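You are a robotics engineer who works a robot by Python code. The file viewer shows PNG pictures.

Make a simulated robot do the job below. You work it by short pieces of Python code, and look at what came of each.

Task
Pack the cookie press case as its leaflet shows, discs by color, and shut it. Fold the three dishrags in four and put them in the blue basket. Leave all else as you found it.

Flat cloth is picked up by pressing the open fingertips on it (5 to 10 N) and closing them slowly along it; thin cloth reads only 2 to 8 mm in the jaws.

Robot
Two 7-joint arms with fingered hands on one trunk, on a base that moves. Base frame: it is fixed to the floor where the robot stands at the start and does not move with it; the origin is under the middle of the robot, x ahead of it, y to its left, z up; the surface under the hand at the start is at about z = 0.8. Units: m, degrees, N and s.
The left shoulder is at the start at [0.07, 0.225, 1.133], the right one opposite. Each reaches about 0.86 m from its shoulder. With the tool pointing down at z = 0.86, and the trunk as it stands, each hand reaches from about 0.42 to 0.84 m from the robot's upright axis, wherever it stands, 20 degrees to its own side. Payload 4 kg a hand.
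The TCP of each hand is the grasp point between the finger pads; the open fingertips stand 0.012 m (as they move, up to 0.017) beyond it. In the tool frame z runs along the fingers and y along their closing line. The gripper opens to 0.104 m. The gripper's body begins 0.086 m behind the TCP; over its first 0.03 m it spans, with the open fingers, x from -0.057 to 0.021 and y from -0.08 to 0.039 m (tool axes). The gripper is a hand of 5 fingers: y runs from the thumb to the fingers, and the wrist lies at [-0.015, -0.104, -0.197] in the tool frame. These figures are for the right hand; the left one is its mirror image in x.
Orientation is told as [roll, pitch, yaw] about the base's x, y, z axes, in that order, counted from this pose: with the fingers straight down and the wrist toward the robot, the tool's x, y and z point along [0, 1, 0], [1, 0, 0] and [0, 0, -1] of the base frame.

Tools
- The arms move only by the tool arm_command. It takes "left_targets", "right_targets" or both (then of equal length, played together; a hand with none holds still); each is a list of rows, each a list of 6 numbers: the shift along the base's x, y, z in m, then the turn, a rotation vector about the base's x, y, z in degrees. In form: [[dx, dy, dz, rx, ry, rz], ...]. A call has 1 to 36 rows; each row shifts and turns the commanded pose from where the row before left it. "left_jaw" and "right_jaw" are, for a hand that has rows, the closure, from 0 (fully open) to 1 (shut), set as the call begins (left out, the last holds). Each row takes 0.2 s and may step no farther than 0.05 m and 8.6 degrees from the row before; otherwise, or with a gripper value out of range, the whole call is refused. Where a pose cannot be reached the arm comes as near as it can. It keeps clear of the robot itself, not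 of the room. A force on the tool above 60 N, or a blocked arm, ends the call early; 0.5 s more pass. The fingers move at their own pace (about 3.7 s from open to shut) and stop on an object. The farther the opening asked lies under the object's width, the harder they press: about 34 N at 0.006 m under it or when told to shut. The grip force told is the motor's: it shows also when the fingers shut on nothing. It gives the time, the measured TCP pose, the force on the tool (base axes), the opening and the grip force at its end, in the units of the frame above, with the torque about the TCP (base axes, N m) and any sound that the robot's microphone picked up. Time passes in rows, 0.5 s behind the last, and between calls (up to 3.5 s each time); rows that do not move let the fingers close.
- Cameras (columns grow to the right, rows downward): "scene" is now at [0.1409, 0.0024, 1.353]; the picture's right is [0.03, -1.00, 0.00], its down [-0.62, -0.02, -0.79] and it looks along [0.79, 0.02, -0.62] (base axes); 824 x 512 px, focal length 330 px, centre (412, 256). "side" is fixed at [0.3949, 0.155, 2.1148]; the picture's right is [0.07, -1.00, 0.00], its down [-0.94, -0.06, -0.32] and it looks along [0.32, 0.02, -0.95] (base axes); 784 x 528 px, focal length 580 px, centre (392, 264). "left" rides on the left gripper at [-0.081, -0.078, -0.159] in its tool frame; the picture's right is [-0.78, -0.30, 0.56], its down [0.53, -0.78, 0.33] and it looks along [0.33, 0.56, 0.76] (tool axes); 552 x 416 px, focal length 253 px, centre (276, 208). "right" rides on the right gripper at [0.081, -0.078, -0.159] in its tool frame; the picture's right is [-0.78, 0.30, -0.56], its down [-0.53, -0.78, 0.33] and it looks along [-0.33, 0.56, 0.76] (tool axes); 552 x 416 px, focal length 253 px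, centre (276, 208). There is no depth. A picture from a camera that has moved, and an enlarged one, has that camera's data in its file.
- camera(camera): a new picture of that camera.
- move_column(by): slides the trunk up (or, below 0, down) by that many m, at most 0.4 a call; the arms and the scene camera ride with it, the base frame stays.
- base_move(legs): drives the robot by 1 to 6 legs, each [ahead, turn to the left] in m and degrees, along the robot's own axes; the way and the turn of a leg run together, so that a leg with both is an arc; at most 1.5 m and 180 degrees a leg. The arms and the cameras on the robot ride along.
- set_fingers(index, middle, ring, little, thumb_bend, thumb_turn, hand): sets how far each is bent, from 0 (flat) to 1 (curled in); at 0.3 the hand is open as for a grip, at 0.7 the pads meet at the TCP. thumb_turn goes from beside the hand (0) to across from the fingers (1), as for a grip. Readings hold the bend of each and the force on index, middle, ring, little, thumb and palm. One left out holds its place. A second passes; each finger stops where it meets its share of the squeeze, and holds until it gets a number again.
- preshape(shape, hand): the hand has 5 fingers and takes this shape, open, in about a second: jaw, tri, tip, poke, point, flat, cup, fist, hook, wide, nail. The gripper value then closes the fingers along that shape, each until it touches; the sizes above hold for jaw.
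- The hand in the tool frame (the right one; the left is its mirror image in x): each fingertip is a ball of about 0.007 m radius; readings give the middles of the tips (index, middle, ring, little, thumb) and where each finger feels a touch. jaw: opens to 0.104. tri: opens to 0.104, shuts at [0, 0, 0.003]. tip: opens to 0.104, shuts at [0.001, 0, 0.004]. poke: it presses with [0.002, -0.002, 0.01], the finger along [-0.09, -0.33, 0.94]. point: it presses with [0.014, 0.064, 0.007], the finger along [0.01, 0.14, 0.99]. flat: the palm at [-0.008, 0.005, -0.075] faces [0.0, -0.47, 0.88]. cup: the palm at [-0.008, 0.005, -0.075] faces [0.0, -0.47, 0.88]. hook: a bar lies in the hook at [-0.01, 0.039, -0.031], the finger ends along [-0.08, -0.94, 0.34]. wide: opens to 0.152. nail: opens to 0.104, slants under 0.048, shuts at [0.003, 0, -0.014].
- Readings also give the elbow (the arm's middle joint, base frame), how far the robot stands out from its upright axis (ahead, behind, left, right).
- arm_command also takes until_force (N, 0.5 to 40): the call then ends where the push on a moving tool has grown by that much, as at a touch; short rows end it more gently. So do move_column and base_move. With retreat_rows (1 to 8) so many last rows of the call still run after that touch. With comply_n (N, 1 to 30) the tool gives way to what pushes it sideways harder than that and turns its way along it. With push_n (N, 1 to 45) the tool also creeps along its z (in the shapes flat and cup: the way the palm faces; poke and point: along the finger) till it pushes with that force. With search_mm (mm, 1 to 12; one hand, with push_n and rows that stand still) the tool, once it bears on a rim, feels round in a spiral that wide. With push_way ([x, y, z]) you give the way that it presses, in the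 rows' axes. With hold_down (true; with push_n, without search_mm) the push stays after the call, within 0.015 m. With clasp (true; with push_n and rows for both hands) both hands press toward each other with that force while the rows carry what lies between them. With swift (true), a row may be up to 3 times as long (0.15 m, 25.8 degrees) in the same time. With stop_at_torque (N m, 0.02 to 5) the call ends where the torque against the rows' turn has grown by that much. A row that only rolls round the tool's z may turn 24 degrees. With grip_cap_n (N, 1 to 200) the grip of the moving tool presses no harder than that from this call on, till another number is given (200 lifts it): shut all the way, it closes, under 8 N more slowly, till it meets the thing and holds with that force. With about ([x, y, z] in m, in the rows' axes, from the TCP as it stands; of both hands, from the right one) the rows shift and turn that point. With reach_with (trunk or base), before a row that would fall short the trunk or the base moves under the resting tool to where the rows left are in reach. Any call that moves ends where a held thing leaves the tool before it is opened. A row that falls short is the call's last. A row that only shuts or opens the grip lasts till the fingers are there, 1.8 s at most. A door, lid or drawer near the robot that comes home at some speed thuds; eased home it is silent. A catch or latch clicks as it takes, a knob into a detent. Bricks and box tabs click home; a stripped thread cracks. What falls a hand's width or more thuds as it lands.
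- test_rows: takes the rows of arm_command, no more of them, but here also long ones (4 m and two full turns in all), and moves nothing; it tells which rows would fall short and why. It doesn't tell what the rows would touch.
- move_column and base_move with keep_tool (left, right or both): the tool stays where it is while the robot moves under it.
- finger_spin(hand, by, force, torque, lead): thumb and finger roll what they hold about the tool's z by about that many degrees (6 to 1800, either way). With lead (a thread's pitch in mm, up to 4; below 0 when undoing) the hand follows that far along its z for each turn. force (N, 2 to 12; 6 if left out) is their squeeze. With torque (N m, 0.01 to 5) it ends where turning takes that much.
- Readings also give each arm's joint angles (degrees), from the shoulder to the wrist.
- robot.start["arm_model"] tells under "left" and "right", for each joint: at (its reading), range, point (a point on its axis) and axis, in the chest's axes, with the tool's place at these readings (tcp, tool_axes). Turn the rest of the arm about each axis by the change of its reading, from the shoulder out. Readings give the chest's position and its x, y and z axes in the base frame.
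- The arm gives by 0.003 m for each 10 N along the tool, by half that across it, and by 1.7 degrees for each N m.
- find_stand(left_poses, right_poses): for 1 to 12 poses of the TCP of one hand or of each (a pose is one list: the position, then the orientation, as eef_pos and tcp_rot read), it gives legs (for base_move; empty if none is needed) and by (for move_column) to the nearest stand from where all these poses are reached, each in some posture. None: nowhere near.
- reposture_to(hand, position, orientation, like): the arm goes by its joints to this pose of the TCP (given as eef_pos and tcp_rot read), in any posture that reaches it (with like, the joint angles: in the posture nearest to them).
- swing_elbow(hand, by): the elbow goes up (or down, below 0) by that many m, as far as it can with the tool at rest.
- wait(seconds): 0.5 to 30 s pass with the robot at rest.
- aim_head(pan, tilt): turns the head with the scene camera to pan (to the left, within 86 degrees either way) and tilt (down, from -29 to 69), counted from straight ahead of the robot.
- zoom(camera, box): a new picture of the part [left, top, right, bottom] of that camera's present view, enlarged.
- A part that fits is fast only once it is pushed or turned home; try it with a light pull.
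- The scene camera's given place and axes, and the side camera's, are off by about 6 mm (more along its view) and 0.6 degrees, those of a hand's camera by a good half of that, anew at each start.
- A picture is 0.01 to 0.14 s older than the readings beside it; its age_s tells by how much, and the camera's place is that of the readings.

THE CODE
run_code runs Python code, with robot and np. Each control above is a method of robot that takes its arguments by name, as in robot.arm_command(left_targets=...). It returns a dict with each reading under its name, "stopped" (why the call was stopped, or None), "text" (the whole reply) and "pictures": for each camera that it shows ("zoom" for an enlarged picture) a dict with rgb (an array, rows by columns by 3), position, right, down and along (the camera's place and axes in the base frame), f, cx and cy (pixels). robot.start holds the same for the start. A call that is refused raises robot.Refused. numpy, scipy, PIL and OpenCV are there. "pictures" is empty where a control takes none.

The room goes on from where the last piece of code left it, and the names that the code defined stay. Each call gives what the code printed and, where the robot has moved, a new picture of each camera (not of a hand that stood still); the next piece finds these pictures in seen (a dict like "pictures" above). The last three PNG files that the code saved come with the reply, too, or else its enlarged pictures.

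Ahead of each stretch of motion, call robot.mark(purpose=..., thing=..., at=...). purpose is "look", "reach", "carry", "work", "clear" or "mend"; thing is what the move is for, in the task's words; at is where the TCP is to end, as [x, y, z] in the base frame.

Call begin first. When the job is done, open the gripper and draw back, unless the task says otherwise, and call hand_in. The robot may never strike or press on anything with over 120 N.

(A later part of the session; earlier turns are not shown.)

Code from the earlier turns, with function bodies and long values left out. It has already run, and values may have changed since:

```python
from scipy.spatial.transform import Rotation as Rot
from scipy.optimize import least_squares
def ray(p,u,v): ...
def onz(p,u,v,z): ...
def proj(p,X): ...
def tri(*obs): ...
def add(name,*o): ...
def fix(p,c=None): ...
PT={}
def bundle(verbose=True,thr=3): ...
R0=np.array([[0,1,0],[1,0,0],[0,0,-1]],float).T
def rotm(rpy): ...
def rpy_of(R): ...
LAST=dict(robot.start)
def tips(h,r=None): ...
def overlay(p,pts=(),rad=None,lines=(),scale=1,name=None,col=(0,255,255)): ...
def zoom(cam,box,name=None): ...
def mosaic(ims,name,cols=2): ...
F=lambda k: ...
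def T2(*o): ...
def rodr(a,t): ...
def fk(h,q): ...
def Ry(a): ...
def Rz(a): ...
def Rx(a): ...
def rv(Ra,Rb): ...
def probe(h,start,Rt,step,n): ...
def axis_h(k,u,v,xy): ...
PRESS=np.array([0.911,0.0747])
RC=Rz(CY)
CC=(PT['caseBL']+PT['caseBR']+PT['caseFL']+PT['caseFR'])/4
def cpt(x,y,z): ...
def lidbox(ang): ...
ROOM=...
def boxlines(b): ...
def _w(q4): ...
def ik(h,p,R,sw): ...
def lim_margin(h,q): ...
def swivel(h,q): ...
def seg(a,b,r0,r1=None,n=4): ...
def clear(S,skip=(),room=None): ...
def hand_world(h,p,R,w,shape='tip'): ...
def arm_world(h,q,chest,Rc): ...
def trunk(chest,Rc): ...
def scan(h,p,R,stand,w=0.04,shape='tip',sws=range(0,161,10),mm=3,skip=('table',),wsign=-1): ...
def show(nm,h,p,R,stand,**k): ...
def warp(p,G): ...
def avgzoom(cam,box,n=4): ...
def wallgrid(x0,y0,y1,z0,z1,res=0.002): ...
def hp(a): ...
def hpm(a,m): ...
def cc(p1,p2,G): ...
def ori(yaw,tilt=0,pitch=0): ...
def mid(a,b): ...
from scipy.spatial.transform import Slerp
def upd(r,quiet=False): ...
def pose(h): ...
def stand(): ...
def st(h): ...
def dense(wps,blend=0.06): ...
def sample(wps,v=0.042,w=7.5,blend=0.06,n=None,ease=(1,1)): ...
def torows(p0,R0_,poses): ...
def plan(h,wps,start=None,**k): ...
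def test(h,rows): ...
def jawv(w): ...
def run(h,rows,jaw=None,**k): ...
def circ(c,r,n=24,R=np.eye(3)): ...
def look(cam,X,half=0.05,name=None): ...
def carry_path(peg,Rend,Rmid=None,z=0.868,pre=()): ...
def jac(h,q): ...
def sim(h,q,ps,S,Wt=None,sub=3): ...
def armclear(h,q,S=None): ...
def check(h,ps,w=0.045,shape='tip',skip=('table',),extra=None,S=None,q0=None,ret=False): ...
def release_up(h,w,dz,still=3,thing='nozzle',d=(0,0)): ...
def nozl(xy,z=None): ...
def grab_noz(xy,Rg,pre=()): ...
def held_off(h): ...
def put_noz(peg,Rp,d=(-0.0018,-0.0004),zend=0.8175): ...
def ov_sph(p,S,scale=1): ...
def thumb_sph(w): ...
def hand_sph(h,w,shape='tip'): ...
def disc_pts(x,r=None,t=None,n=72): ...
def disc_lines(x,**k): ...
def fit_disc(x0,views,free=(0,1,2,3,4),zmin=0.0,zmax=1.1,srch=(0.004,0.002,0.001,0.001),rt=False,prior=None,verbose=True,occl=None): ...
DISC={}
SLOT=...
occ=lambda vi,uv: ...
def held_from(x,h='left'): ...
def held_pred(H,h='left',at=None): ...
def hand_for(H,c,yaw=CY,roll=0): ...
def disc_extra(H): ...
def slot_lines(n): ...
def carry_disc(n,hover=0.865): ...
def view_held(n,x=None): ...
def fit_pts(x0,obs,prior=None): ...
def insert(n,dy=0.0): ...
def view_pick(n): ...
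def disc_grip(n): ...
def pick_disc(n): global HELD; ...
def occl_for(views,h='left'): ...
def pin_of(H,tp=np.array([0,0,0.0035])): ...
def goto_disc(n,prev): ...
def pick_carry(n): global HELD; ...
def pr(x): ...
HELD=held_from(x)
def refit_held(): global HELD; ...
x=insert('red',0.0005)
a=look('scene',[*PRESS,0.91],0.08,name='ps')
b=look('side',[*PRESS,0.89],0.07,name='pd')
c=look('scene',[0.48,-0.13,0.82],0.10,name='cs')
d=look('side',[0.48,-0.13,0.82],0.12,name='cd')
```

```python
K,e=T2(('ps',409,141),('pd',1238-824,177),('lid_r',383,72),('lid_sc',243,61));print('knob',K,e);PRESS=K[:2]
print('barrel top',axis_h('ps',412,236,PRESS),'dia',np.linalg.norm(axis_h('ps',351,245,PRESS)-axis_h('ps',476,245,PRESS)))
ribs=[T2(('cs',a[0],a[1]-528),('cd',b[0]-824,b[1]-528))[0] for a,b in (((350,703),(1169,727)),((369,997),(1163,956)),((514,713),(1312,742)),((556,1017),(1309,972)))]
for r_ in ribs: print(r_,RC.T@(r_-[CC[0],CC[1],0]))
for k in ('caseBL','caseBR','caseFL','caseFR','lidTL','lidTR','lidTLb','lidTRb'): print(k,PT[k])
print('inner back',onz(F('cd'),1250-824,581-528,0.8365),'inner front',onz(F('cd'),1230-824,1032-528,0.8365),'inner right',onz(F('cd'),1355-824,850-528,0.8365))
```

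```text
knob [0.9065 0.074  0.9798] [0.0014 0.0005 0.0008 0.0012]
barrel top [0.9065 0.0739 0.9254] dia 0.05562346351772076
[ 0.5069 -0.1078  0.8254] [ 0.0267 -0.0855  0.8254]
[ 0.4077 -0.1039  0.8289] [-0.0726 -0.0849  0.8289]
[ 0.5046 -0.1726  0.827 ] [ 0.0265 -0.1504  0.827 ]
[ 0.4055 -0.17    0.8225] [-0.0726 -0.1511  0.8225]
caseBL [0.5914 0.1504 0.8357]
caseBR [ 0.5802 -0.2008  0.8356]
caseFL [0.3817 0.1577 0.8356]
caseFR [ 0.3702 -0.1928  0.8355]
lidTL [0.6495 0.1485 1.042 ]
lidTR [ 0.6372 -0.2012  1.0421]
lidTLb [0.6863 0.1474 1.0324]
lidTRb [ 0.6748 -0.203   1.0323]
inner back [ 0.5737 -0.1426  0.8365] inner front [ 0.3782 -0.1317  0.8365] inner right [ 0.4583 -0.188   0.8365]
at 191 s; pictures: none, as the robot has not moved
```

```python
PRESS=np.array([0.9075,0.074])
ROOM.pop('discs',None);ROOM['row2']=(np.array([0.4269,0.0384,0.834]),RC,np.array([0.003,0.097,0.028]))
ROOM['rack']=(np.array([0.799,0.348,0.814]),Rz(3.6),np.array([0.064,0.104,0.016]))
ROOM['press']=(np.array([*PRESS,0.889]),Rz(0),np.array([0.024,0.024,0.092]))
ROOM['table']=(np.array([0.672,0.18,0.775]),Rz(-1.9),np.array([0.325,0.69,0.025]))
CC=(PT['caseBL']+PT['caseBR']+PT['caseFL']+PT['caseFR'])/4
HINGE=cpt(0.1065,0,0.838);ROOM['lid']=lidbox(105.5)
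for k,(x_,y_) in {'cF':(-0.1012,0),'cB':(0.1012,0),'cL':(0,0.172),'cR':(0,-0.172)}.items(): ROOM[k]=(cpt(x_,y_,0.8165),RC,ROOM[k][2])
for r_ in ribs: print(RC.T@(r_-[CC[0],CC[1],0]))
def press_pick(phi,e,hg=0.075,c=0.006):
    R=Rz(phi)@Ry(-(90-e))@Rz(-90)@R0
    return np.array([*PRESS,0.799+hg])-c*np.array([np.cos(np.radians(phi)),np.sin(np.radians(phi)),0]),R
def press_place(e,hg=0.075,c=0.006,x0=-0.0905,dz=0):
    R=RC@Ry(e)@Rz(-90)@R0
    return cpt(x0+hg,-0.1185,0.8335+c+dz),R
for cz in (1.15,1.2):
  S=[0.0985,0,0,cz]
  for phi,e in ((-5,20),(-15,20),(-25,20),(-15,25)):
    p,R=press_pick(phi,e);show('pick %d %d'%(phi,e),'left',p,R,S,w=0.085,shape='jaw',skip=('press',),sws=range(0,151,15),wsign=0)
  p,R=press_place(20);show('place','left',p,R,S,w=0.062,shape='jaw',sws=range(0,151,15),wsign=0)
p,R=press_pick(-15,20);print(R,[np.round(q).tolist() for s in (30,60,90) for q in ik('left',p-[0.0985,0,1.15],R,s)[:2]])
p,R=press_place(20);print(R,[np.round(q).tolist() for s in (30,60,90) for q in ik('left',p-[0.0985,0,1.15],R,s)[:2]])
```

```text
[ 0.0289 -0.0855  0.8254]
[-0.0704 -0.0849  0.8289]
[ 0.0287 -0.1503  0.827 ]
[-0.0704 -0.1511  0.8225]
pick -5 20 hand (0.0293, 'table', 49) self 0.4637 0:5 0:4 15:12 15:12 30:18 30:18 45:21 45:21 60:23 60:23 75:24 75:24 90:25 105:25 105:25 120:24 120:24 135:22 135:22 q4=50
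pick -15 20 hand (0.0178, 'rack', 49) self 0.4907 0:28 0:28 15:36 15:36 30:42 30:42 45:46 45:46 60:49 60:49 75:51 75:51 90:52 105:51 120:49 120:49 135:46 135:46 q4=38
pick -25 20 hand (0.0009, 'rack', 49) self 0.5226  
pick -15 25 hand (0.0285, 'rack', 49) self 0.4978 0:26 0:26 15:34 15:34 30:41 30:40 45:44 45:44 60:47 60:47 75:49 75:49 90:50 105:49 120:47 135:45 q4=37
place hand (0.0002, 'cR', 15) self 0.1911 0:14 0:14 15:3 15:3 30:19 30:19 45:46 45:46 60:46 60:46 75:46 75:46 90:46 90:46 105:46 105:46 120:46 120:46 135:46 150:46 150:46 q4=91
pick -5 20 hand (0.0293, 'table', 49) self 0.4656 0:5 0:5 15:10 15:10 30:15 30:15 45:19 45:19 60:20 60:20 75:22 90:22 105:22 105:22 120:21 120:21 135:19 135:19 q4=40
pick -15 20 hand (0.0178, 'rack', 49) self 0.4926 0:29 15:33 15:33 30:36 45:39 60:41 75:42 90:42 105:42 120:41 120:41 135:40 135:40 q4=23
pick -25 20 hand (0.0009, 'rack', 49) self 0.5243  
pick -15 25 hand (0.0285, 'rack', 49) self 0.4986 0:27 0:27 15:31 15:31 30:34 30:34 45:37 45:37 60:39 60:39 75:40 90:40 105:40 120:39 135:37 q4=21
place hand (0.0002, 'cR', 15) self 0.1911 0:46 0:46 15:42 15:42 30:46 30:46 45:46 45:46 60:46 60:46 75:46 75:46 90:46 90:46 105:46 105:46 120:46 120:46 135:46 q4=86
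[[ 0.3304 -0.2588  0.9077]
 [-0.0885 -0.9659 -0.2432]
 [ 0.9397  0.     -0.342 ]] [[55.0, 9.0, -29.0, 38.0, 97.0, -46.0, -153.0], [55.0, 9.0, -29.0, 38.0, -83.0, 46.0, 27.0], [62.0, 16.0, -59.0, 38.0, 130.0, -36.0, -159.0], [62.0, 16.0, -59.0, 38.0, -50.0, 36.0, 21.0], [72.0, 18.0, -90.0, 38.0, 171.0, -31.0, -175.0], [72.0, 18.0, -90.0, 38.0, -9.0, 31.0, 5.0]]
[[ 0.9392 -0.0332 -0.3418]
 [-0.0312 -0.9995  0.0113]
 [-0.342  -0.     -0.9397]] [[39.0, -1.0, -51.0, 91.0, 66.0, -90.0, -19.0], [39.0, -1.0, -51.0, 91.0, -114.0, 90.0, 161.0], [58.0, 8.0, -74.0, 91.0, 86.0, -69.0, -13.0], [58.0, 8.0, -74.0, 91.0, -94.0, 69.0, 167.0], [78.0, 10.0, -99.0, 91.0, 108.0, -47.0, -16.0], [78.0, 10.0, -99.0, 91.0, -72.0, 47.0, 164.0]]
at 191 s; pictures: none, as the robot has not moved
```

```python
E,HG,PHI=22,0.066,-12
pp,Rpk=press_pick(PHI,E,HG);ad=np.array([np.cos(np.radians(PHI)),np.sin(np.radians(PHI)),0])
DZ=0.114
pre=pp-0.075*ad+[0,0,DZ+0.012]
p,R=pose('left');sl=Slerp([0,1],Rot.from_matrix([R,Rpk]))
Rk=lambda t,yaw=0: Rz(yaw)@sl(t).as_matrix()
wps=[([0.52,0.2,0.96],Rk(0.22)),([0.68,0.27,1.0],Rk(0.62,5)),([0.80,0.22,1.0],Rk(0.92,5)),(pre,Rpk)]
ps,rows=plan('left',wps,blend=0.07)
q=check('left',ps,w=0.104,shape='jaw',skip=());test('left',rows)
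S2=stand();S2[3]-=DZ
ps2=sample([(pre-[0,0,DZ],Rpk),(pp,Rpk)],v=0.02)
q=check('left',ps2,w=0.09,shape='jaw',skip=('press',),S=S2,q0=q)
def press_extra(p,R):
    return [list(R.T@(np.array([*PRESS,0.799+z])-p))+[r] for z,r in ((0.02,0.028),(0.045,0.028),(0.075,0.028),(0.105,0.028),(0.165,0.02))]
PX=press_extra(pp,Rpk)
pl,Rpl=press_place(E,HG);Rpl=RC@Rx(-4)@RC.T@Rpl
sl2=Slerp([0,1],Rot.from_matrix([Rpk,Rpl]));Rk2=lambda t: sl2(t).as_matrix()
wps2=[(pp,Rpk),(pp+[-0.005,0.0,0.06],Rpk),([0.82,0.15,1.02],Rk2(0.15)),([0.72,0.25,1.0],Rk2(0.4)),([0.56,0.24,0.97],Rk2(0.75)),([0.47,0.08,0.95],Rk2(1)),([pl[0],pl[1],0.94],Rpl),(pl+[0,0,0.04],Rpl)]
ps3=sample(wps2,blend=0.06)
q=check('left',ps3,w=0.056,shape='jaw',skip=('press','table'),S=S2,q0=q,extra=PX)
q=check('left',sample([(pl+[0,0,0.04],Rpl),(pl,Rpl)],v=0.01),w=0.062,shape='jaw',skip=('press','table'),S=S2,q0=q)
```

```text
left 19 rows; hand (0.0041, 'lid', 46, 18) arm (0.0491, 'lid', 17, 18) self (0.0084, 0) lim (2, 'j4', 3) err 0.0000 end sw 107 [82.0, 34.0, -111.0, 72.0, 38.0, 14.0, -28.0]
test: every row is in reach
left 6 rows; hand (0.0161, 'lid', 46, 0) arm (0.0392, 'lid', 17, 0) self (0.2502, 5) lim (25, 'j3', 5) err 0.0000 end sw 120 [81.0, 16.0, -122.0, 41.0, 37.0, 29.0, -13.0]
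left 25 rows; hand (0.0036, 'lid', 57, 14) arm (0.0432, 'lid', 15, 0) self (0.1315, 22) lim (-33, 'j3', 13) err 0.0000 end sw 161 [122.0, -16.0, -149.0, 95.0, 51.0, 37.0, 80.0]
left 6 rows; hand (0.0015, 'cR', 15, 5) arm (0.0452, 'lid', 17, 5) self (0.1492, 0) lim (-4, 'j3', 4) err 0.0000 end sw 159 [115.0, -16.0, -151.0, 92.0, 51.0, 34.0, 76.0]
at 191 s; pictures: scene, side
```

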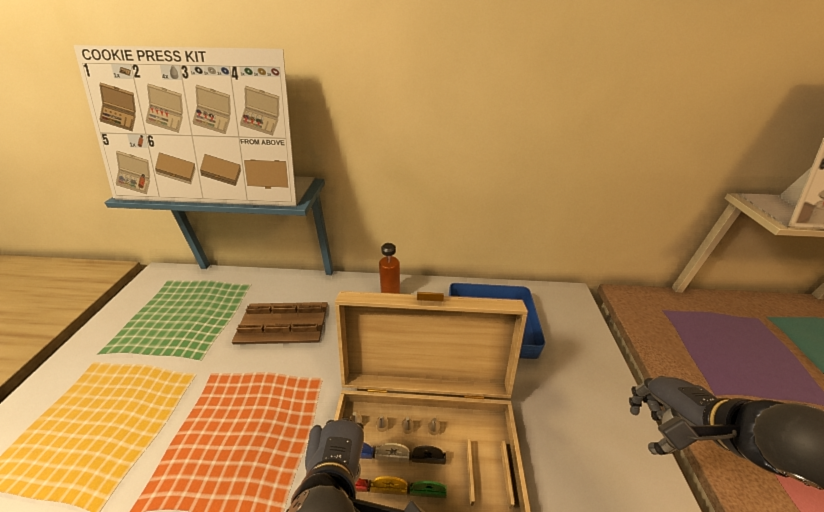

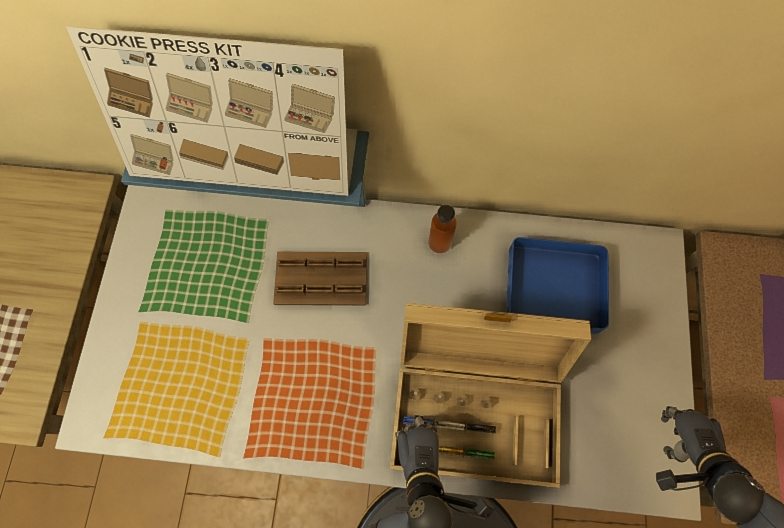

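```python
def evalpath(h,ps,S,q0,w,shape,skip,extra=None):
    chest=np.array([S[0],S[1],S[3]]);Rc=Rz(S[2]);qs=sim(h,q0,ps,S);cl=9;lm=999;q6=999;dq=0;qp=np.array(q0)
    for (p,R),q in zip(ps,qs):
        H=hand_world(h,p,R,w,shape)
        if extra is not None: E_=np.array(extra,float);E_[:,:3]=E_[:,:3]@R.T+p;H=np.vstack([H,E_])
        cl=min(cl,clear(np.vstack([H,arm_world(h,q,chest,Rc)]),skip)[0]);lm=min(lm,np.delete(lim_margin(h,q),3).min());q6=min(q6,abs(q[5]));dq=max(dq,np.abs(q-qp).max());qp=q
    return qs[-1],cl,lm,q6,dq
def OR(yaw,tilt,az=0): return Rz(az)@Ry(-tilt)@Rz(yaw)@R0
PHI=-15
pp,Rpk=press_pick(PHI,E,HG);ad=np.array([np.cos(np.radians(PHI)),np.sin(np.radians(PHI)),0]);lf=np.array([-ad[1],ad[0],0])
pre=pp-0.062*ad+0.012*lf+[0,0,DZ+0.01]
import itertools
res=[]
for y1,t1,y2,t2,az2,y3,t3,az3 in itertools.product((-30,-50),(0,),(-70,-90),(0,20),(0,-25),(-90,),(35,55),(-15,-35)):
    wps=[([0.52,0.18,0.95],OR(y1,t1)),([0.66,0.25,0.98],OR(y2,t2,az2)),([0.80,0.2,1.0],OR(y3,t3,az3)),(pre,Rpk)]
    ps,rows=plan('left',wps,blend=0.07)
    q,cl,lm,q6,dq=evalpath('left',ps,stand(),LAST['left_joint angles'],0.104,'jaw',())
    res.append(((y1,y2,t2,az2,t3,az3),len(ps),round(swivel('left',q)),np.round(q).tolist(),cl,round(lm),round(q6),round(dq)))
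for r_ in sorted(res,key=lambda r:-r[6])[:14]: print(r_)
```

```text
((-30, -70, 0, 0, 35, -35), 26, 26, [42.0, 15.0, -20.0, 64.0, 82.0, -51.0, -136.0], 0.0087, 17, 51, 16)
((-30, -70, 0, 0, 55, -35), 25, 25, [42.0, 15.0, -20.0, 64.0, 81.0, -51.0, -136.0], 0.0094, 17, 51, 17)
((-30, -70, 0, -25, 55, -35), 27, 25, [42.0, 15.0, -20.0, 64.0, 81.0, -51.0, -136.0], 0.008, 17, 51, 17)
((-30, -90, 0, 0, 35, -35), 26, 26, [42.0, 15.0, -21.0, 64.0, 82.0, -51.0, -136.0], 0.009, 17, 51, 17)
((-30, -90, 0, 0, 55, -35), 26, 25, [42.0, 14.0, -20.0, 64.0, 81.0, -51.0, -136.0], 0.0091, 17, 51, 17)
((-30, -90, 0, -25, 55, -35), 29, 26, [42.0, 15.0, -20.0, 64.0, 82.0, -51.0, -136.0], 0.0047, 8, 51, 16)
((-30, -70, 0, 0, 35, -15), 23, 27, [42.0, 15.0, -21.0, 64.0, 82.0, -50.0, -136.0], 0.0089, 17, 50, 17)
((-30, -70, 0, 0, 55, -15), 23, 27, [42.0, 15.0, -22.0, 64.0, 83.0, -50.0, -136.0], 0.0091, 17, 50, 17)
((-30, -70, 0, -25, 35, -15), 25, 27, [42.0, 15.0, -21.0, 64.0, 83.0, -50.0, -136.0], 0.0082, 17, 50, 16)
((-30, -70, 0, -25, 35, -35), 27, 26, [42.0, 15.0, -21.0, 64.0, 82.0, -50.0, -136.0], 0.0081, 17, 50, 16)
((-30, -70, 0, -25, 55, -15), 25, 26, [42.0, 15.0, -21.0, 64.0, 82.0, -50.0, -136.0], 0.008, 17, 50, 17)
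((-30, -70, 20, -25, 55, -35), 25, 28, [42.0, 16.0, -22.0, 64.0, 83.0, -50.0, -136.0], 0.0104, 17, 50, 17)
((-30, -90, 0, 0, 35, -15), 24, 27, [42.0, 15.0, -21.0, 64.0, 82.0, -50.0, -136.0], 0.0088, 17, 50, 17)
((-30, -90, 0, 0, 55, -15), 25, 26, [42.0, 15.0, -21.0, 64.0, 82.0, -50.0, -136.0], 0.0087, 17, 50, 17)
at 191 s; pictures: none, as the robot has not moved
```

```python
pre=pp-0.07*ad+0.045*lf+[0,0,DZ+0.012]
wpsA=[([0.51,0.2,0.95],OR(-32,0)),([0.66,0.29,0.98],OR(-72,3,0)),([0.79,0.24,1.0],OR(-90,42,-18)),(pre,Rpk)]
psA,rowsA=plan('left',wpsA,blend=0.07)
q=check('left',psA,w=0.104,shape='jaw',skip=());test('left',rowsA)
ps2=sample([(pre-[0,0,DZ],Rpk),(pp-0.05*ad+0.006*lf+[0,0,0.003],Rpk),(pp,Rpk)],v=0.02,blend=0.02)
print(check('left',ps2,w=0.104,shape='jaw',skip=('press',),S=S2,q0=q))
q=check('left',ps2[:4],w=0.104,shape='jaw',skip=(),S=S2,q0=q)
q=sim('left',q,ps2,S2)[-1]
PX=press_extra(pp,Rpk)
pl,Rpl=press_place(E,HG);Rpl=RC@Rx(-4)@RC.T@Rpl
def back(pp,Rpk): return [(pp,Rpk),(pp+[-0.005,0.005,0.06],Rpk),([0.82,0.21,0.99],OR(-90,42,-18)),([0.70,0.30,0.98],OR(-90,5,0)),([0.53,0.27,0.96],OR(-90,-15,0)),([0.46,0.08,0.945],Rpl),([pl[0],pl[1],0.935],Rpl),(pl+[0,0,0.04],Rpl)]
ps3=sample(back(pp,Rpk),blend=0.06)
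q=check('left',ps3,w=0.056,shape='jaw',skip=('press','table'),S=S2,q0=q,extra=PX)
q=check('left',sample([(pl+[0,0,0.04],Rpl),(pl,Rpl)],v=0.01),w=0.062,shape='jaw',skip=('press','table'),S=S2,q0=q)
```

```text
left 23 rows; hand (0.0352, 'row1', 0, 0) arm (0.1002, 'lid', 16, 22) self (0.0105, 0) lim (2, 'j4', 2) err 0.0000 end sw 28 [42.0, 18.0, -20.0, 63.0, 86.0, -53.0, -139.0]
test: every row is in reach
left 7 rows; hand (0.0153, 'rack', 49, 5) arm (0.0377, 'lid', 14, 6) self (0.1851, 3) lim (20, 'j7', 6) err 0.0000 end sw 21 [55.0, 6.0, -20.0, 36.0, 87.0, -49.0, -152.0]
[  55.0924    6.0008  -19.9524   35.9833   87.4598  -49.358  -152.3135]
left 4 rows; hand (0.0215, 'press', 14, 3) arm (0.0527, 'lid', 16, 3) self (0.1851, 3) lim (30, 'j7', 3) err 0.0000 end sw 25 [46.0, 12.0, -22.0, 54.0, 84.0, -49.0, -142.0]
left 28 rows; hand (0.0111, 'shelf', 57, 7) arm (0.0401, 'lid', 15, 0) self (0.1541, 27) lim (6, 'j6', 15) err 0.0000 end sw 39 [46.0, 4.0, -55.0, 95.0, 77.0, -84.0, -13.0]
left 6 rows; hand (0.0015, 'cR', 15, 5) arm (0.0338, 'row2', 10, 5) self (0.1463, 5) lim (27, 'j2', 1) err 0.0000 end sw 39 [42.0, 4.0, -57.0, 92.0, 75.0, -81.0, -18.0]
at 191 s; pictures: scene, side
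```

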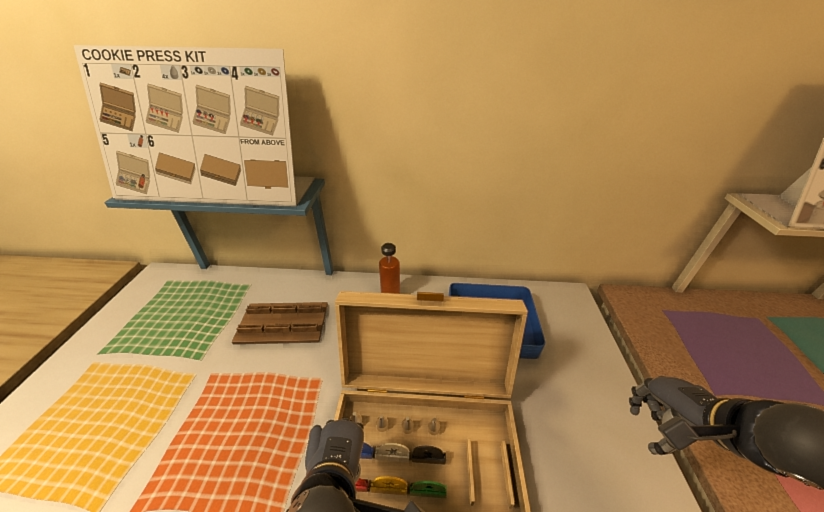

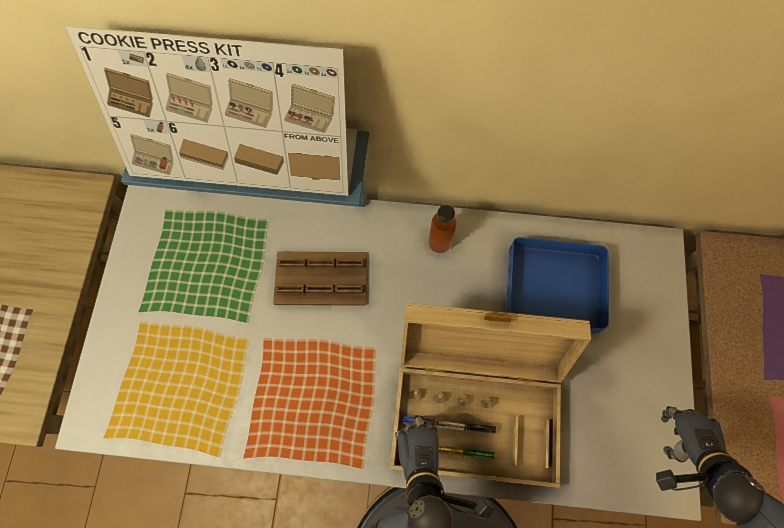

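```python
robot.mark(purpose="reach",thing="cookie press",at=pp.tolist())
upd(robot.preshape(shape='jaw',hand='left'))
psA,rowsA=plan('left',wpsA,blend=0.07)
r=run('left',rowsA)
if not r['stopped'] and np.linalg.norm(pose('left')[0]-pre)<0.005 and LAST['left_joint angles'][5]<0:
    upd(robot.move_column(by=-DZ,keep_tool='right'));st('left');st('right')
    def press_lines(base,ax):
        ax=np.array(ax,float);R=Rot.align_vectors([ax],[[0,0,1]])[0].as_matrix()
        return [circ(np.array(base)+ax*z,r,R=R) for z,r in ((0.003,0.0277),(0.12,0.0277),(0.176,0.019),(0.181,0.014))]
    a=look('left',[*PRESS,0.88],0.1,name='pl1')
    overlay(a,lines=press_lines([*PRESS,0.799],[0,0,1]),scale=1.6,name='m.png')
```

```text
left p [0.8455, 0.1369, 0.9914] rot [68.2, 0.2, -104.8] F [-0.7, 0.7, 1.5] w 0.1037 g 0.1 ff [0.0, 0.1, 0.0, 0.1, 0.0, 0.0] 
   q [42.1, 17.9, -19.7, 63.1, 85.5, -52.4, -138.6] sw 28 t 197.7 stand [0.0986, -0.0001, -0.1, 1.2646]
left p [0.8454, 0.137, 0.8777] rot [68.2, 0.2, -104.8] F [-1.1, 0.0, 2.6] w 0.1037 g 0.0 ff [0.0, 0.0, 0.1, 0.0, 0.1, 0.0] 
   q [42.1, 17.9, -19.6, 63.0, 85.4, -52.5, -138.7] sw 28 t 200.0 stand [0.0984, -0.0, -0.1, 1.1511]
right p [0.4808, -0.371, 0.9501] rot [0.2, 0.3, 0.0] F [0.5, 2.4, -0.4] w 0.0435 g 0.1 ff [0.0, 0.1, 0.0, 0.1, 0.0, 0.0] 
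   q [51.0, 105.8, -57.4, 138.6, 66.2, -50.9, 47.3] sw 101 t 200.0 stand [0.0984, -0.0, -0.1, 1.1511]
at 200 s; pictures: scene, left, side, m.png
```

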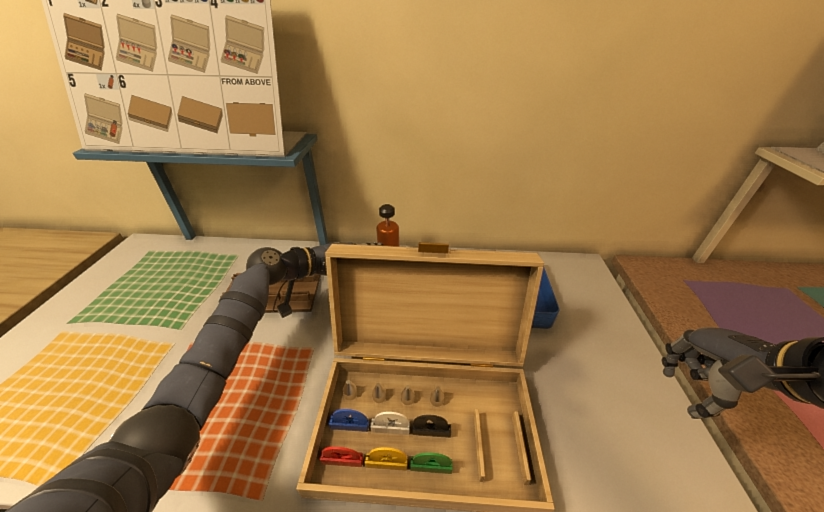

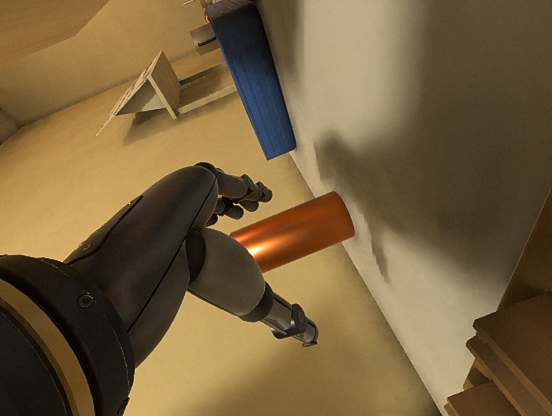

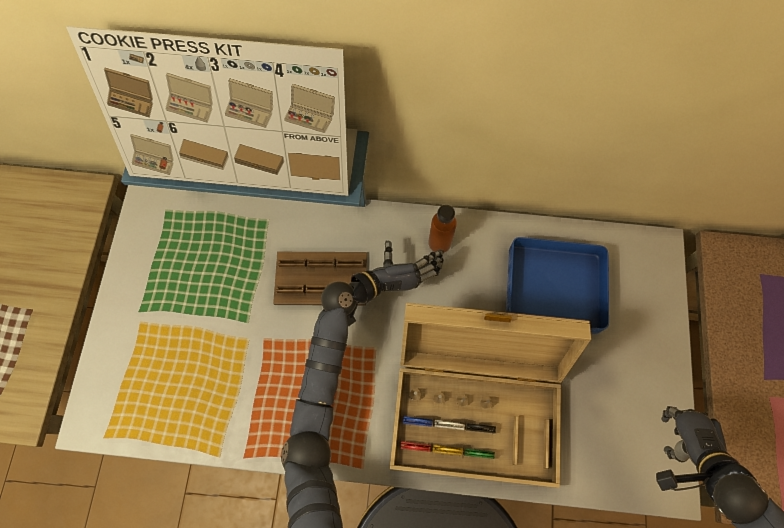

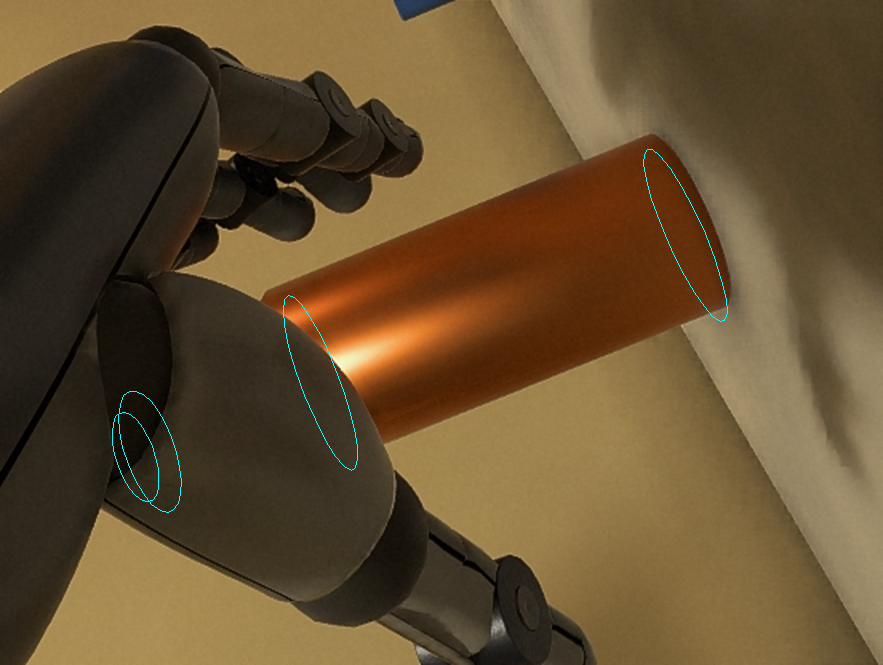

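```python
def fit_cyl(obs,x0):
    def res(y):
        r=[]
        for k,pts in obs:
            for u,v in pts:
                o,d=ray(F(k),u,v);n=np.array([-d[1],d[0]]);n/=np.linalg.norm(n)
                r.append((abs((y[:2]-o[:2])@n)-y[2])*1000)
        return np.array(r)
    s=least_squares(res,x0,x_scale=0.001);print(s.x,np.round(s.fun,1));return s.x
obs=[('pl1',np.array([(300,278),(640,138),(400,436),(720,312)])/1.6),('ps',[(352,260),(361,410),(476,260),(478,410)]),('pd',[(1150-824,240),(1133-824,355),(1299-824,262),(1272-824,380)])]
y=fit_cyl(obs,[0.9075,0.074,0.0277])
print(onz(F('pd'),1200-824,427,0.799),onz(F('pl1'),704/1.6,200/1.6,0.799))
```

```text
[0.903  0.0733 0.0278] [-0.3 -0.  -0.9  0.4 -0.5  0.2  0.1 -0.2  0.8 -0.  -0.8  1.2]
[0.8782 0.0723 0.799 ] [0.8813 0.0883 0.799 ]
at 200 s; pictures: none, as the robot has not moved
```

```python
PRESS=np.array([0.9035,0.0733]);ROOM['press']=(np.array([*PRESS,0.889]),Rz(0),np.array([0.024,0.024,0.092]))
pp,Rpk=press_pick(PHI,E,HG)
ps,rows=plan('left',[(pp-0.055*ad+0.004*lf+[0,0,0.003],Rpk),(pp,Rpk)],v=0.018,blend=0.02)
check('left',ps,w=0.1,shape='jaw',skip=('press',))
r=run('left',rows,grip_cap_n=25)
a=look('left',[*PRESS,0.86],0.08);ia=overlay(a,lines=press_lines([*PRESS,0.799],[0,0,1]),scale=1.4)
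if not r['stopped']:
    run('left',[[0]*6]*8,jaw=1.0,grip_cap_n=25);print(LAST['left_touch'],LAST['left_fingertips'])
    a=look('left',[*PRESS,0.86],0.08);b=look('side',[*PRESS,0.89],0.08)
    mosaic([ia]+[overlay(v,lines=press_lines([*PRESS,0.799],[0,0,1]),scale=s) for v,s in((a,1.4),(b,1))],'m.png')
```

```text
left 8 rows; hand (0.017, 'rack', 49, 6) arm (0.038, 'lid', 14, 7) self (0.1823, 3) lim (21, 'j7', 7) err 0.0000 end sw 21 [54.0, 6.0, -20.0, 38.0, 87.0, -49.0, -151.0]
left p [0.8973, 0.0749, 0.8648] rot [67.7, 0.0, -104.9] F [-1.5, 0.2, -0.5] w 0.1037 g 0.1 ff [0.0, 0.0, 0.0, 0.1, 0.0, 0.1] 
   q [53.8, 6.2, -20.0, 38.6, 86.1, -49.2, -150.2] sw 21 t 202.0 stand [0.0985, -0.0001, -0.1, 1.1511]
left p [0.8976, 0.0747, 0.8646] rot [67.7, 0.1, -104.8] F [-0.7, 0.0, 0.2] w 0.0454 g 25.2 ff [12.1, 7.5, 3.8, 0.0, 24.2, 0.0] 
   q [53.9, 6.2, -20.1, 38.5, 86.0, -49.1, -150.2] sw 21 t 205.7 stand [0.0984, -0.0001, -0.1, 1.1511]
[[-0.0063, 0.0278, 0.0044], [0.0109, 0.0279, 0.0042], [0.0267, 0.028, 0.0001], None, [-0.0002, -0.0262, 0.0029]] [[-0.0061, 0.0314, 0.0041], [0.0119, 0.0326, 0.0044], [0.0271, 0.0324, 0.0003], [0.0418, 0.0389, -0.0119], [0.0, -0.0322, 0.003]]
at 206 s; pictures: scene, left, side, m.png
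```

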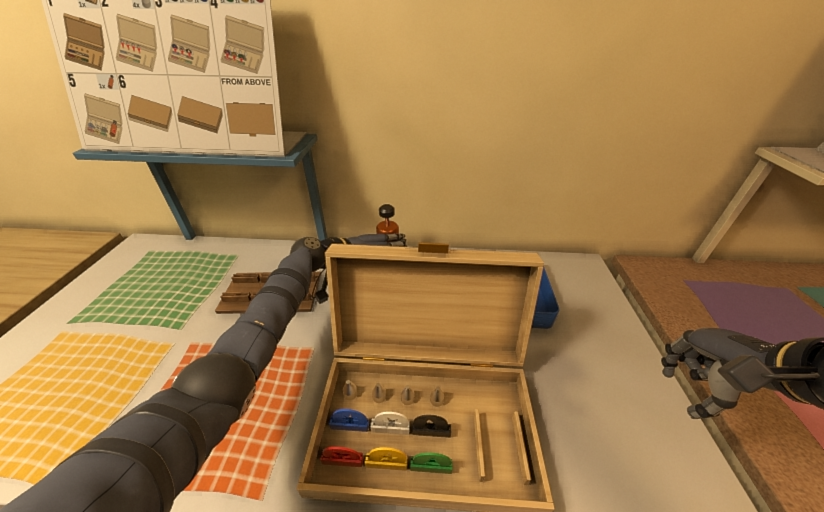

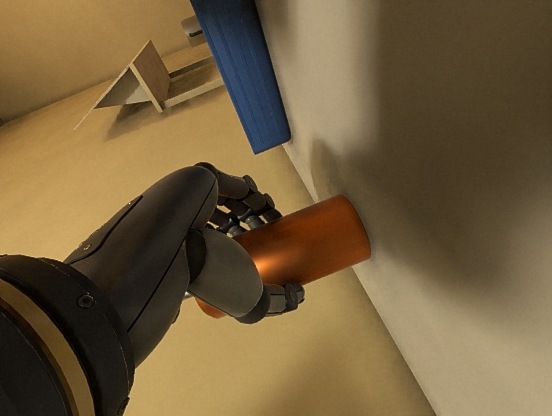

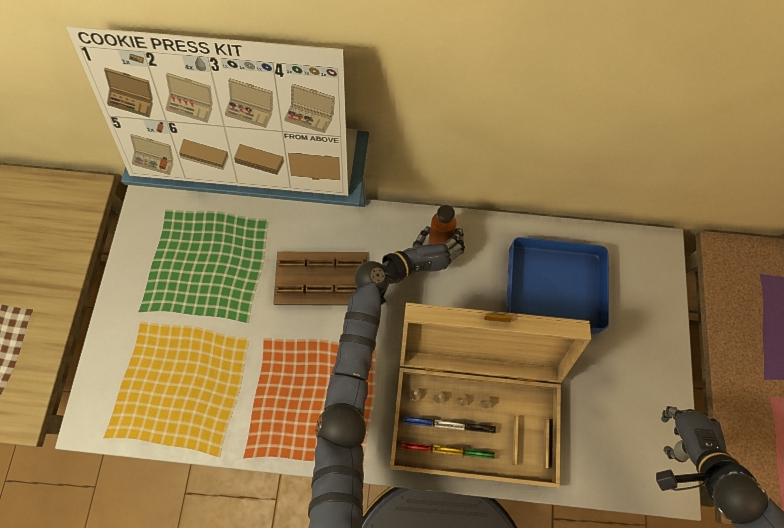

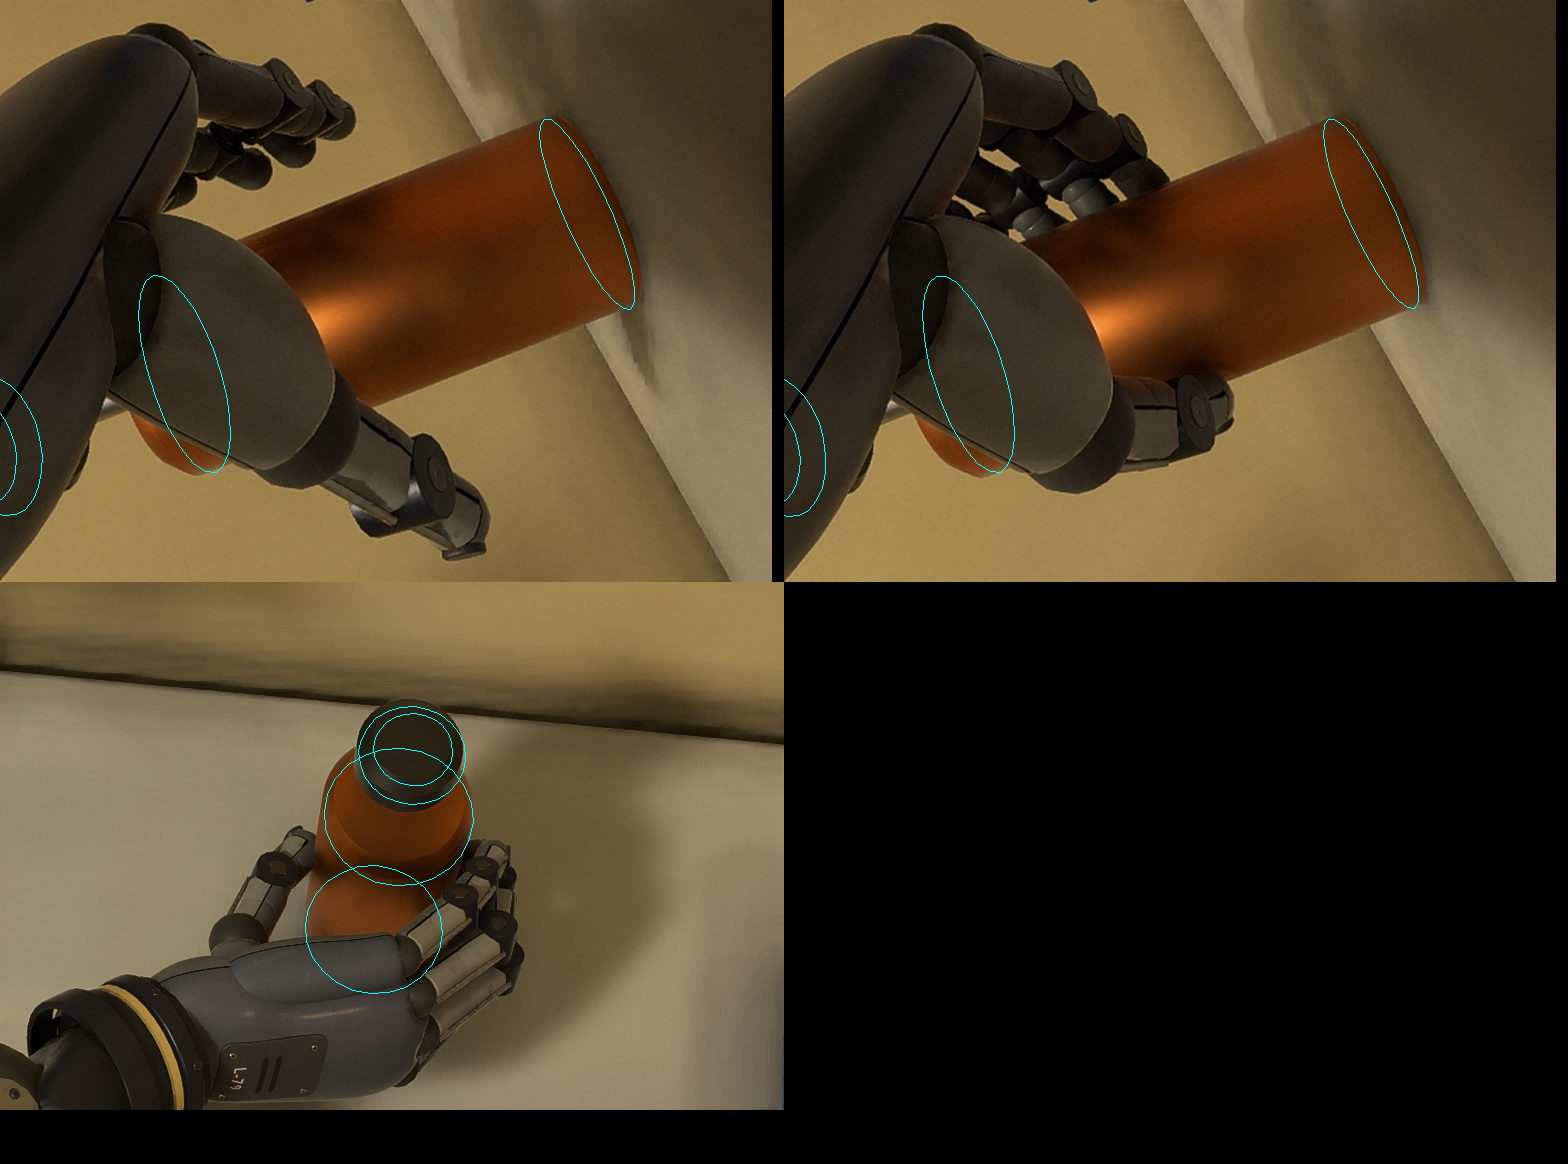

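```python
p,R=pose('left');PX=press_extra(p,R)
PB=R.T@(np.array([*PRESS,0.7995])-p);PA=R.T@np.array([0,0,1.]);print(PB,PA)
def press_pose(dz,roll=-4,x0=-0.0905,PB_=None,PA_=None,dy=0):
    PB_=PB if PB_ is None else PB_;PA_=PA if PA_ is None else PA_
    Rn=RC@Rx(roll)@Ry(E)@Rz(-90)@R0
    Rn=Rot.align_vectors([RC[:,0]],[Rn@PA_])[0].as_matrix()@Rn
    return cpt(x0,-0.118+dy,0.8335+dz)-Rn@PB_,Rn
pl,Rpl=press_pose(0);print(pl,rpy_of(Rpl))
wps=[(p+[-0.003,0.003,0.055],R),([0.815,0.19,0.965],OR(-90,45,-17)),([0.70,0.31,0.96],OR(-90,8,0)),([0.52,0.29,0.955],OR(-90,-12,0)),([0.455,0.08,0.94],Rpl),([pl[0],pl[1],0.93],Rpl),(pl+[0,0,0.042],Rpl)]
ps,rows=plan('left',wps,blend=[0,0.025,0.06,0.06,0.06,0.06,0.03,0],v=0.038,w=7)
check('left',ps[1:],w=0.056,shape='jaw',skip=('press','table'),extra=PX)
if test('left',rows) and len(rows)<=36:
    robot.mark(purpose="carry",thing="cookie press",at=pl.tolist())
    run('left',rows);print(LAST['left_touch'])
    def view_press():
        p,R=pose('left');L=press_lines(p+R@PB,R@PA)
        a=look('left',p,0.09,name='pl2');b=look('scene',p+[0.02,0,0],0.11,name='ps2');c=look('side',p+[0.02,0,0],0.12,name='pd2')
        mosaic([overlay(v,lines=L,scale=s) for v,s in((a,1.4),(b,1),(c,1))],'m.png')
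    view_press()
```

```text
[-0.0579 -0.      0.0303] [ 0.9252 -0.0017 -0.3795]
[ 0.4516 -0.1382  0.8396] [-22.293   -4.0003 -92.0002]
left 29 rows; hand (0.019, 'cF', 53, 28) arm (0.0411, 'lid', 15, 0) self (0.1532, 28) lim (7, 'j6', 14) err 0.0000 end sw 38 [46.0, 3.0, -55.0, 95.0, 77.0, -85.0, -13.0]
test: every row is in reach
left p [0.4517, -0.1386, 0.8806] rot [-22.0, -4.1, -91.9] F [0.2, 2.7, -1.4] w 0.0442 g 25.3 ff [11.7, 8.1, 3.1, 0.1, 23.1, 0.0] 
   q [50.2, 6.5, -60.5, 95.3, 81.5, -78.5, -12.2] sw 46 t 212.3 stand [0.0987, -0.0003, -0.1, 1.1502]
[[-0.0056, 0.028, 0.0046], [0.01, 0.0283, 0.0034], [0.0263, 0.0273, -0.0007], None, [0.0002, -0.0277, 0.0031]]
at 212 s; pictures: scene, left, side, m.png
```

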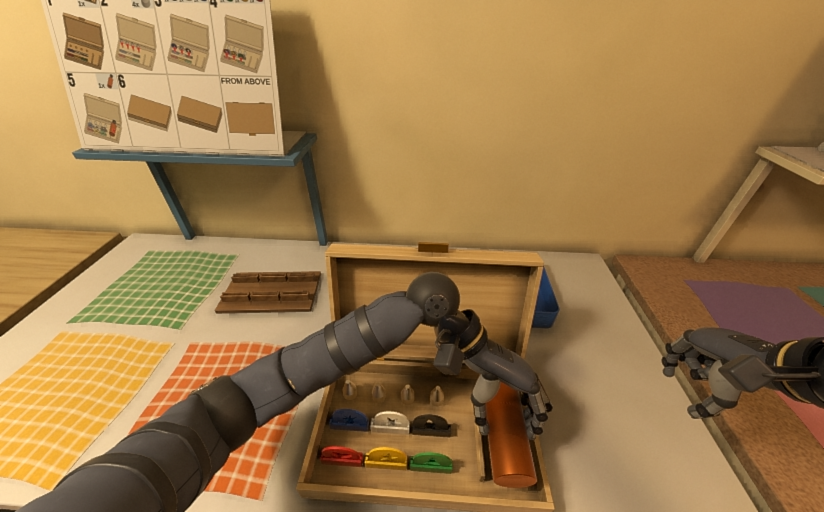

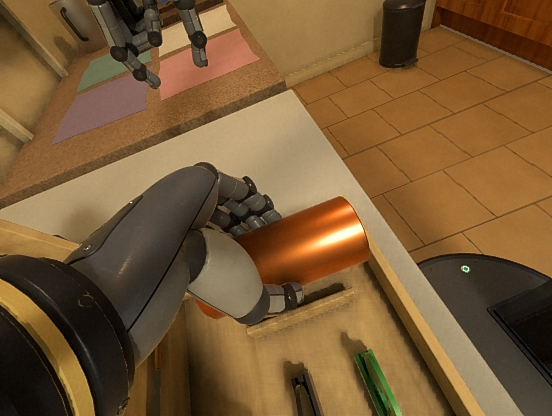

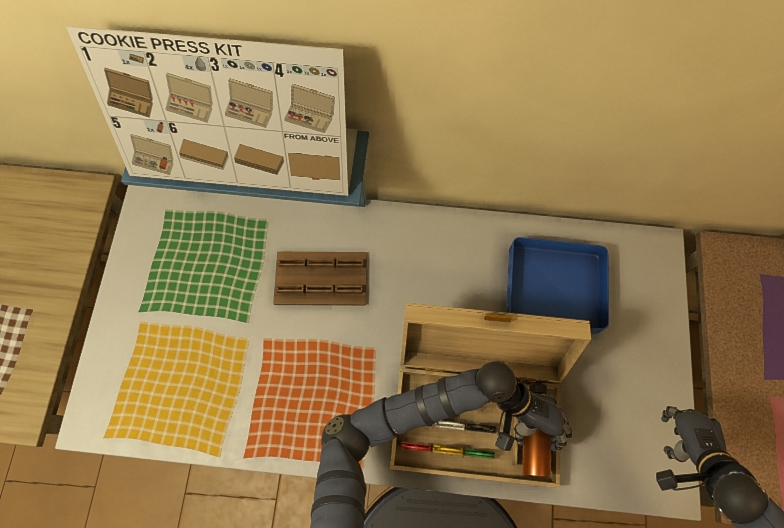

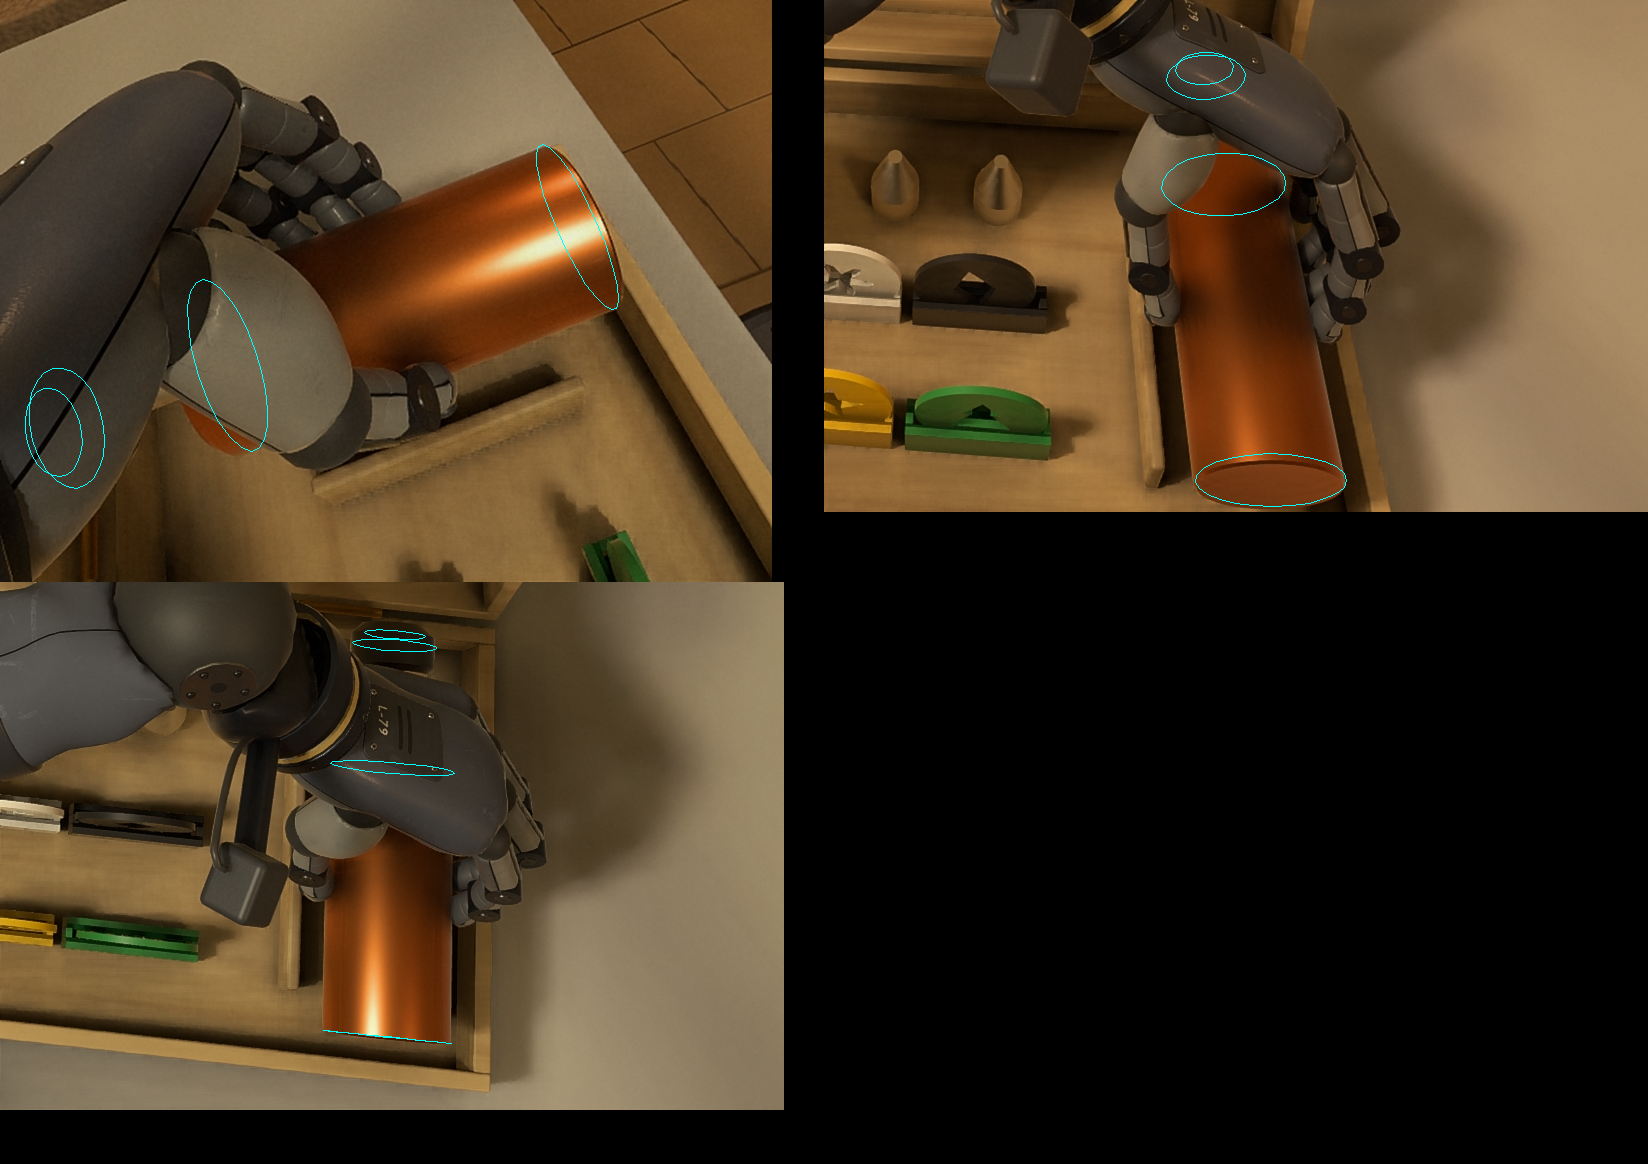

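```python
wps=[press_pose(0.028,x0=-0.0925,dy=-0.0005),press_pose(-0.002,x0=-0.0925,dy=-0.0005)]
ps,rows=plan('left',wps,v=0.005,blend=0.004)
run('left',rows,until_force=6);p,R=pose('left')
print('base',RC.T@(p+R@PB-[CC[0],CC[1],0]),LAST['left_touch']);view_press()
```

```text
STOPPED: stopped in row 10 (left hand): the force on the tool changed by as much as was asked; the commanded pose now lies on the row's line, as far along as the tool got
left p [0.4495, -0.1389, 0.8484] rot [-22.3, -4.5, -91.9] F [-1.3, 0.5, -1.5] w 0.0442 g 25.4 ff [11.6, 7.7, 4.6, 0.6, 23.8, 0.0] 
   q [47.1, 7.0, -61.8, 93.3, 80.2, -76.2, -15.8] sw 46 t 214.9 stand [0.0984, 0.0, -0.1, 1.1502]
base [-0.0925 -0.1189  0.8424] [[-0.0054, 0.0282, 0.0048], [0.0097, 0.027, 0.0042], [0.0271, 0.0282, 0.0018], [0.0419, 0.0261, -0.0119], [-0.0014, -0.0265, 0.0028]]
at 215 s; pictures: scene, left, side, m.png
```

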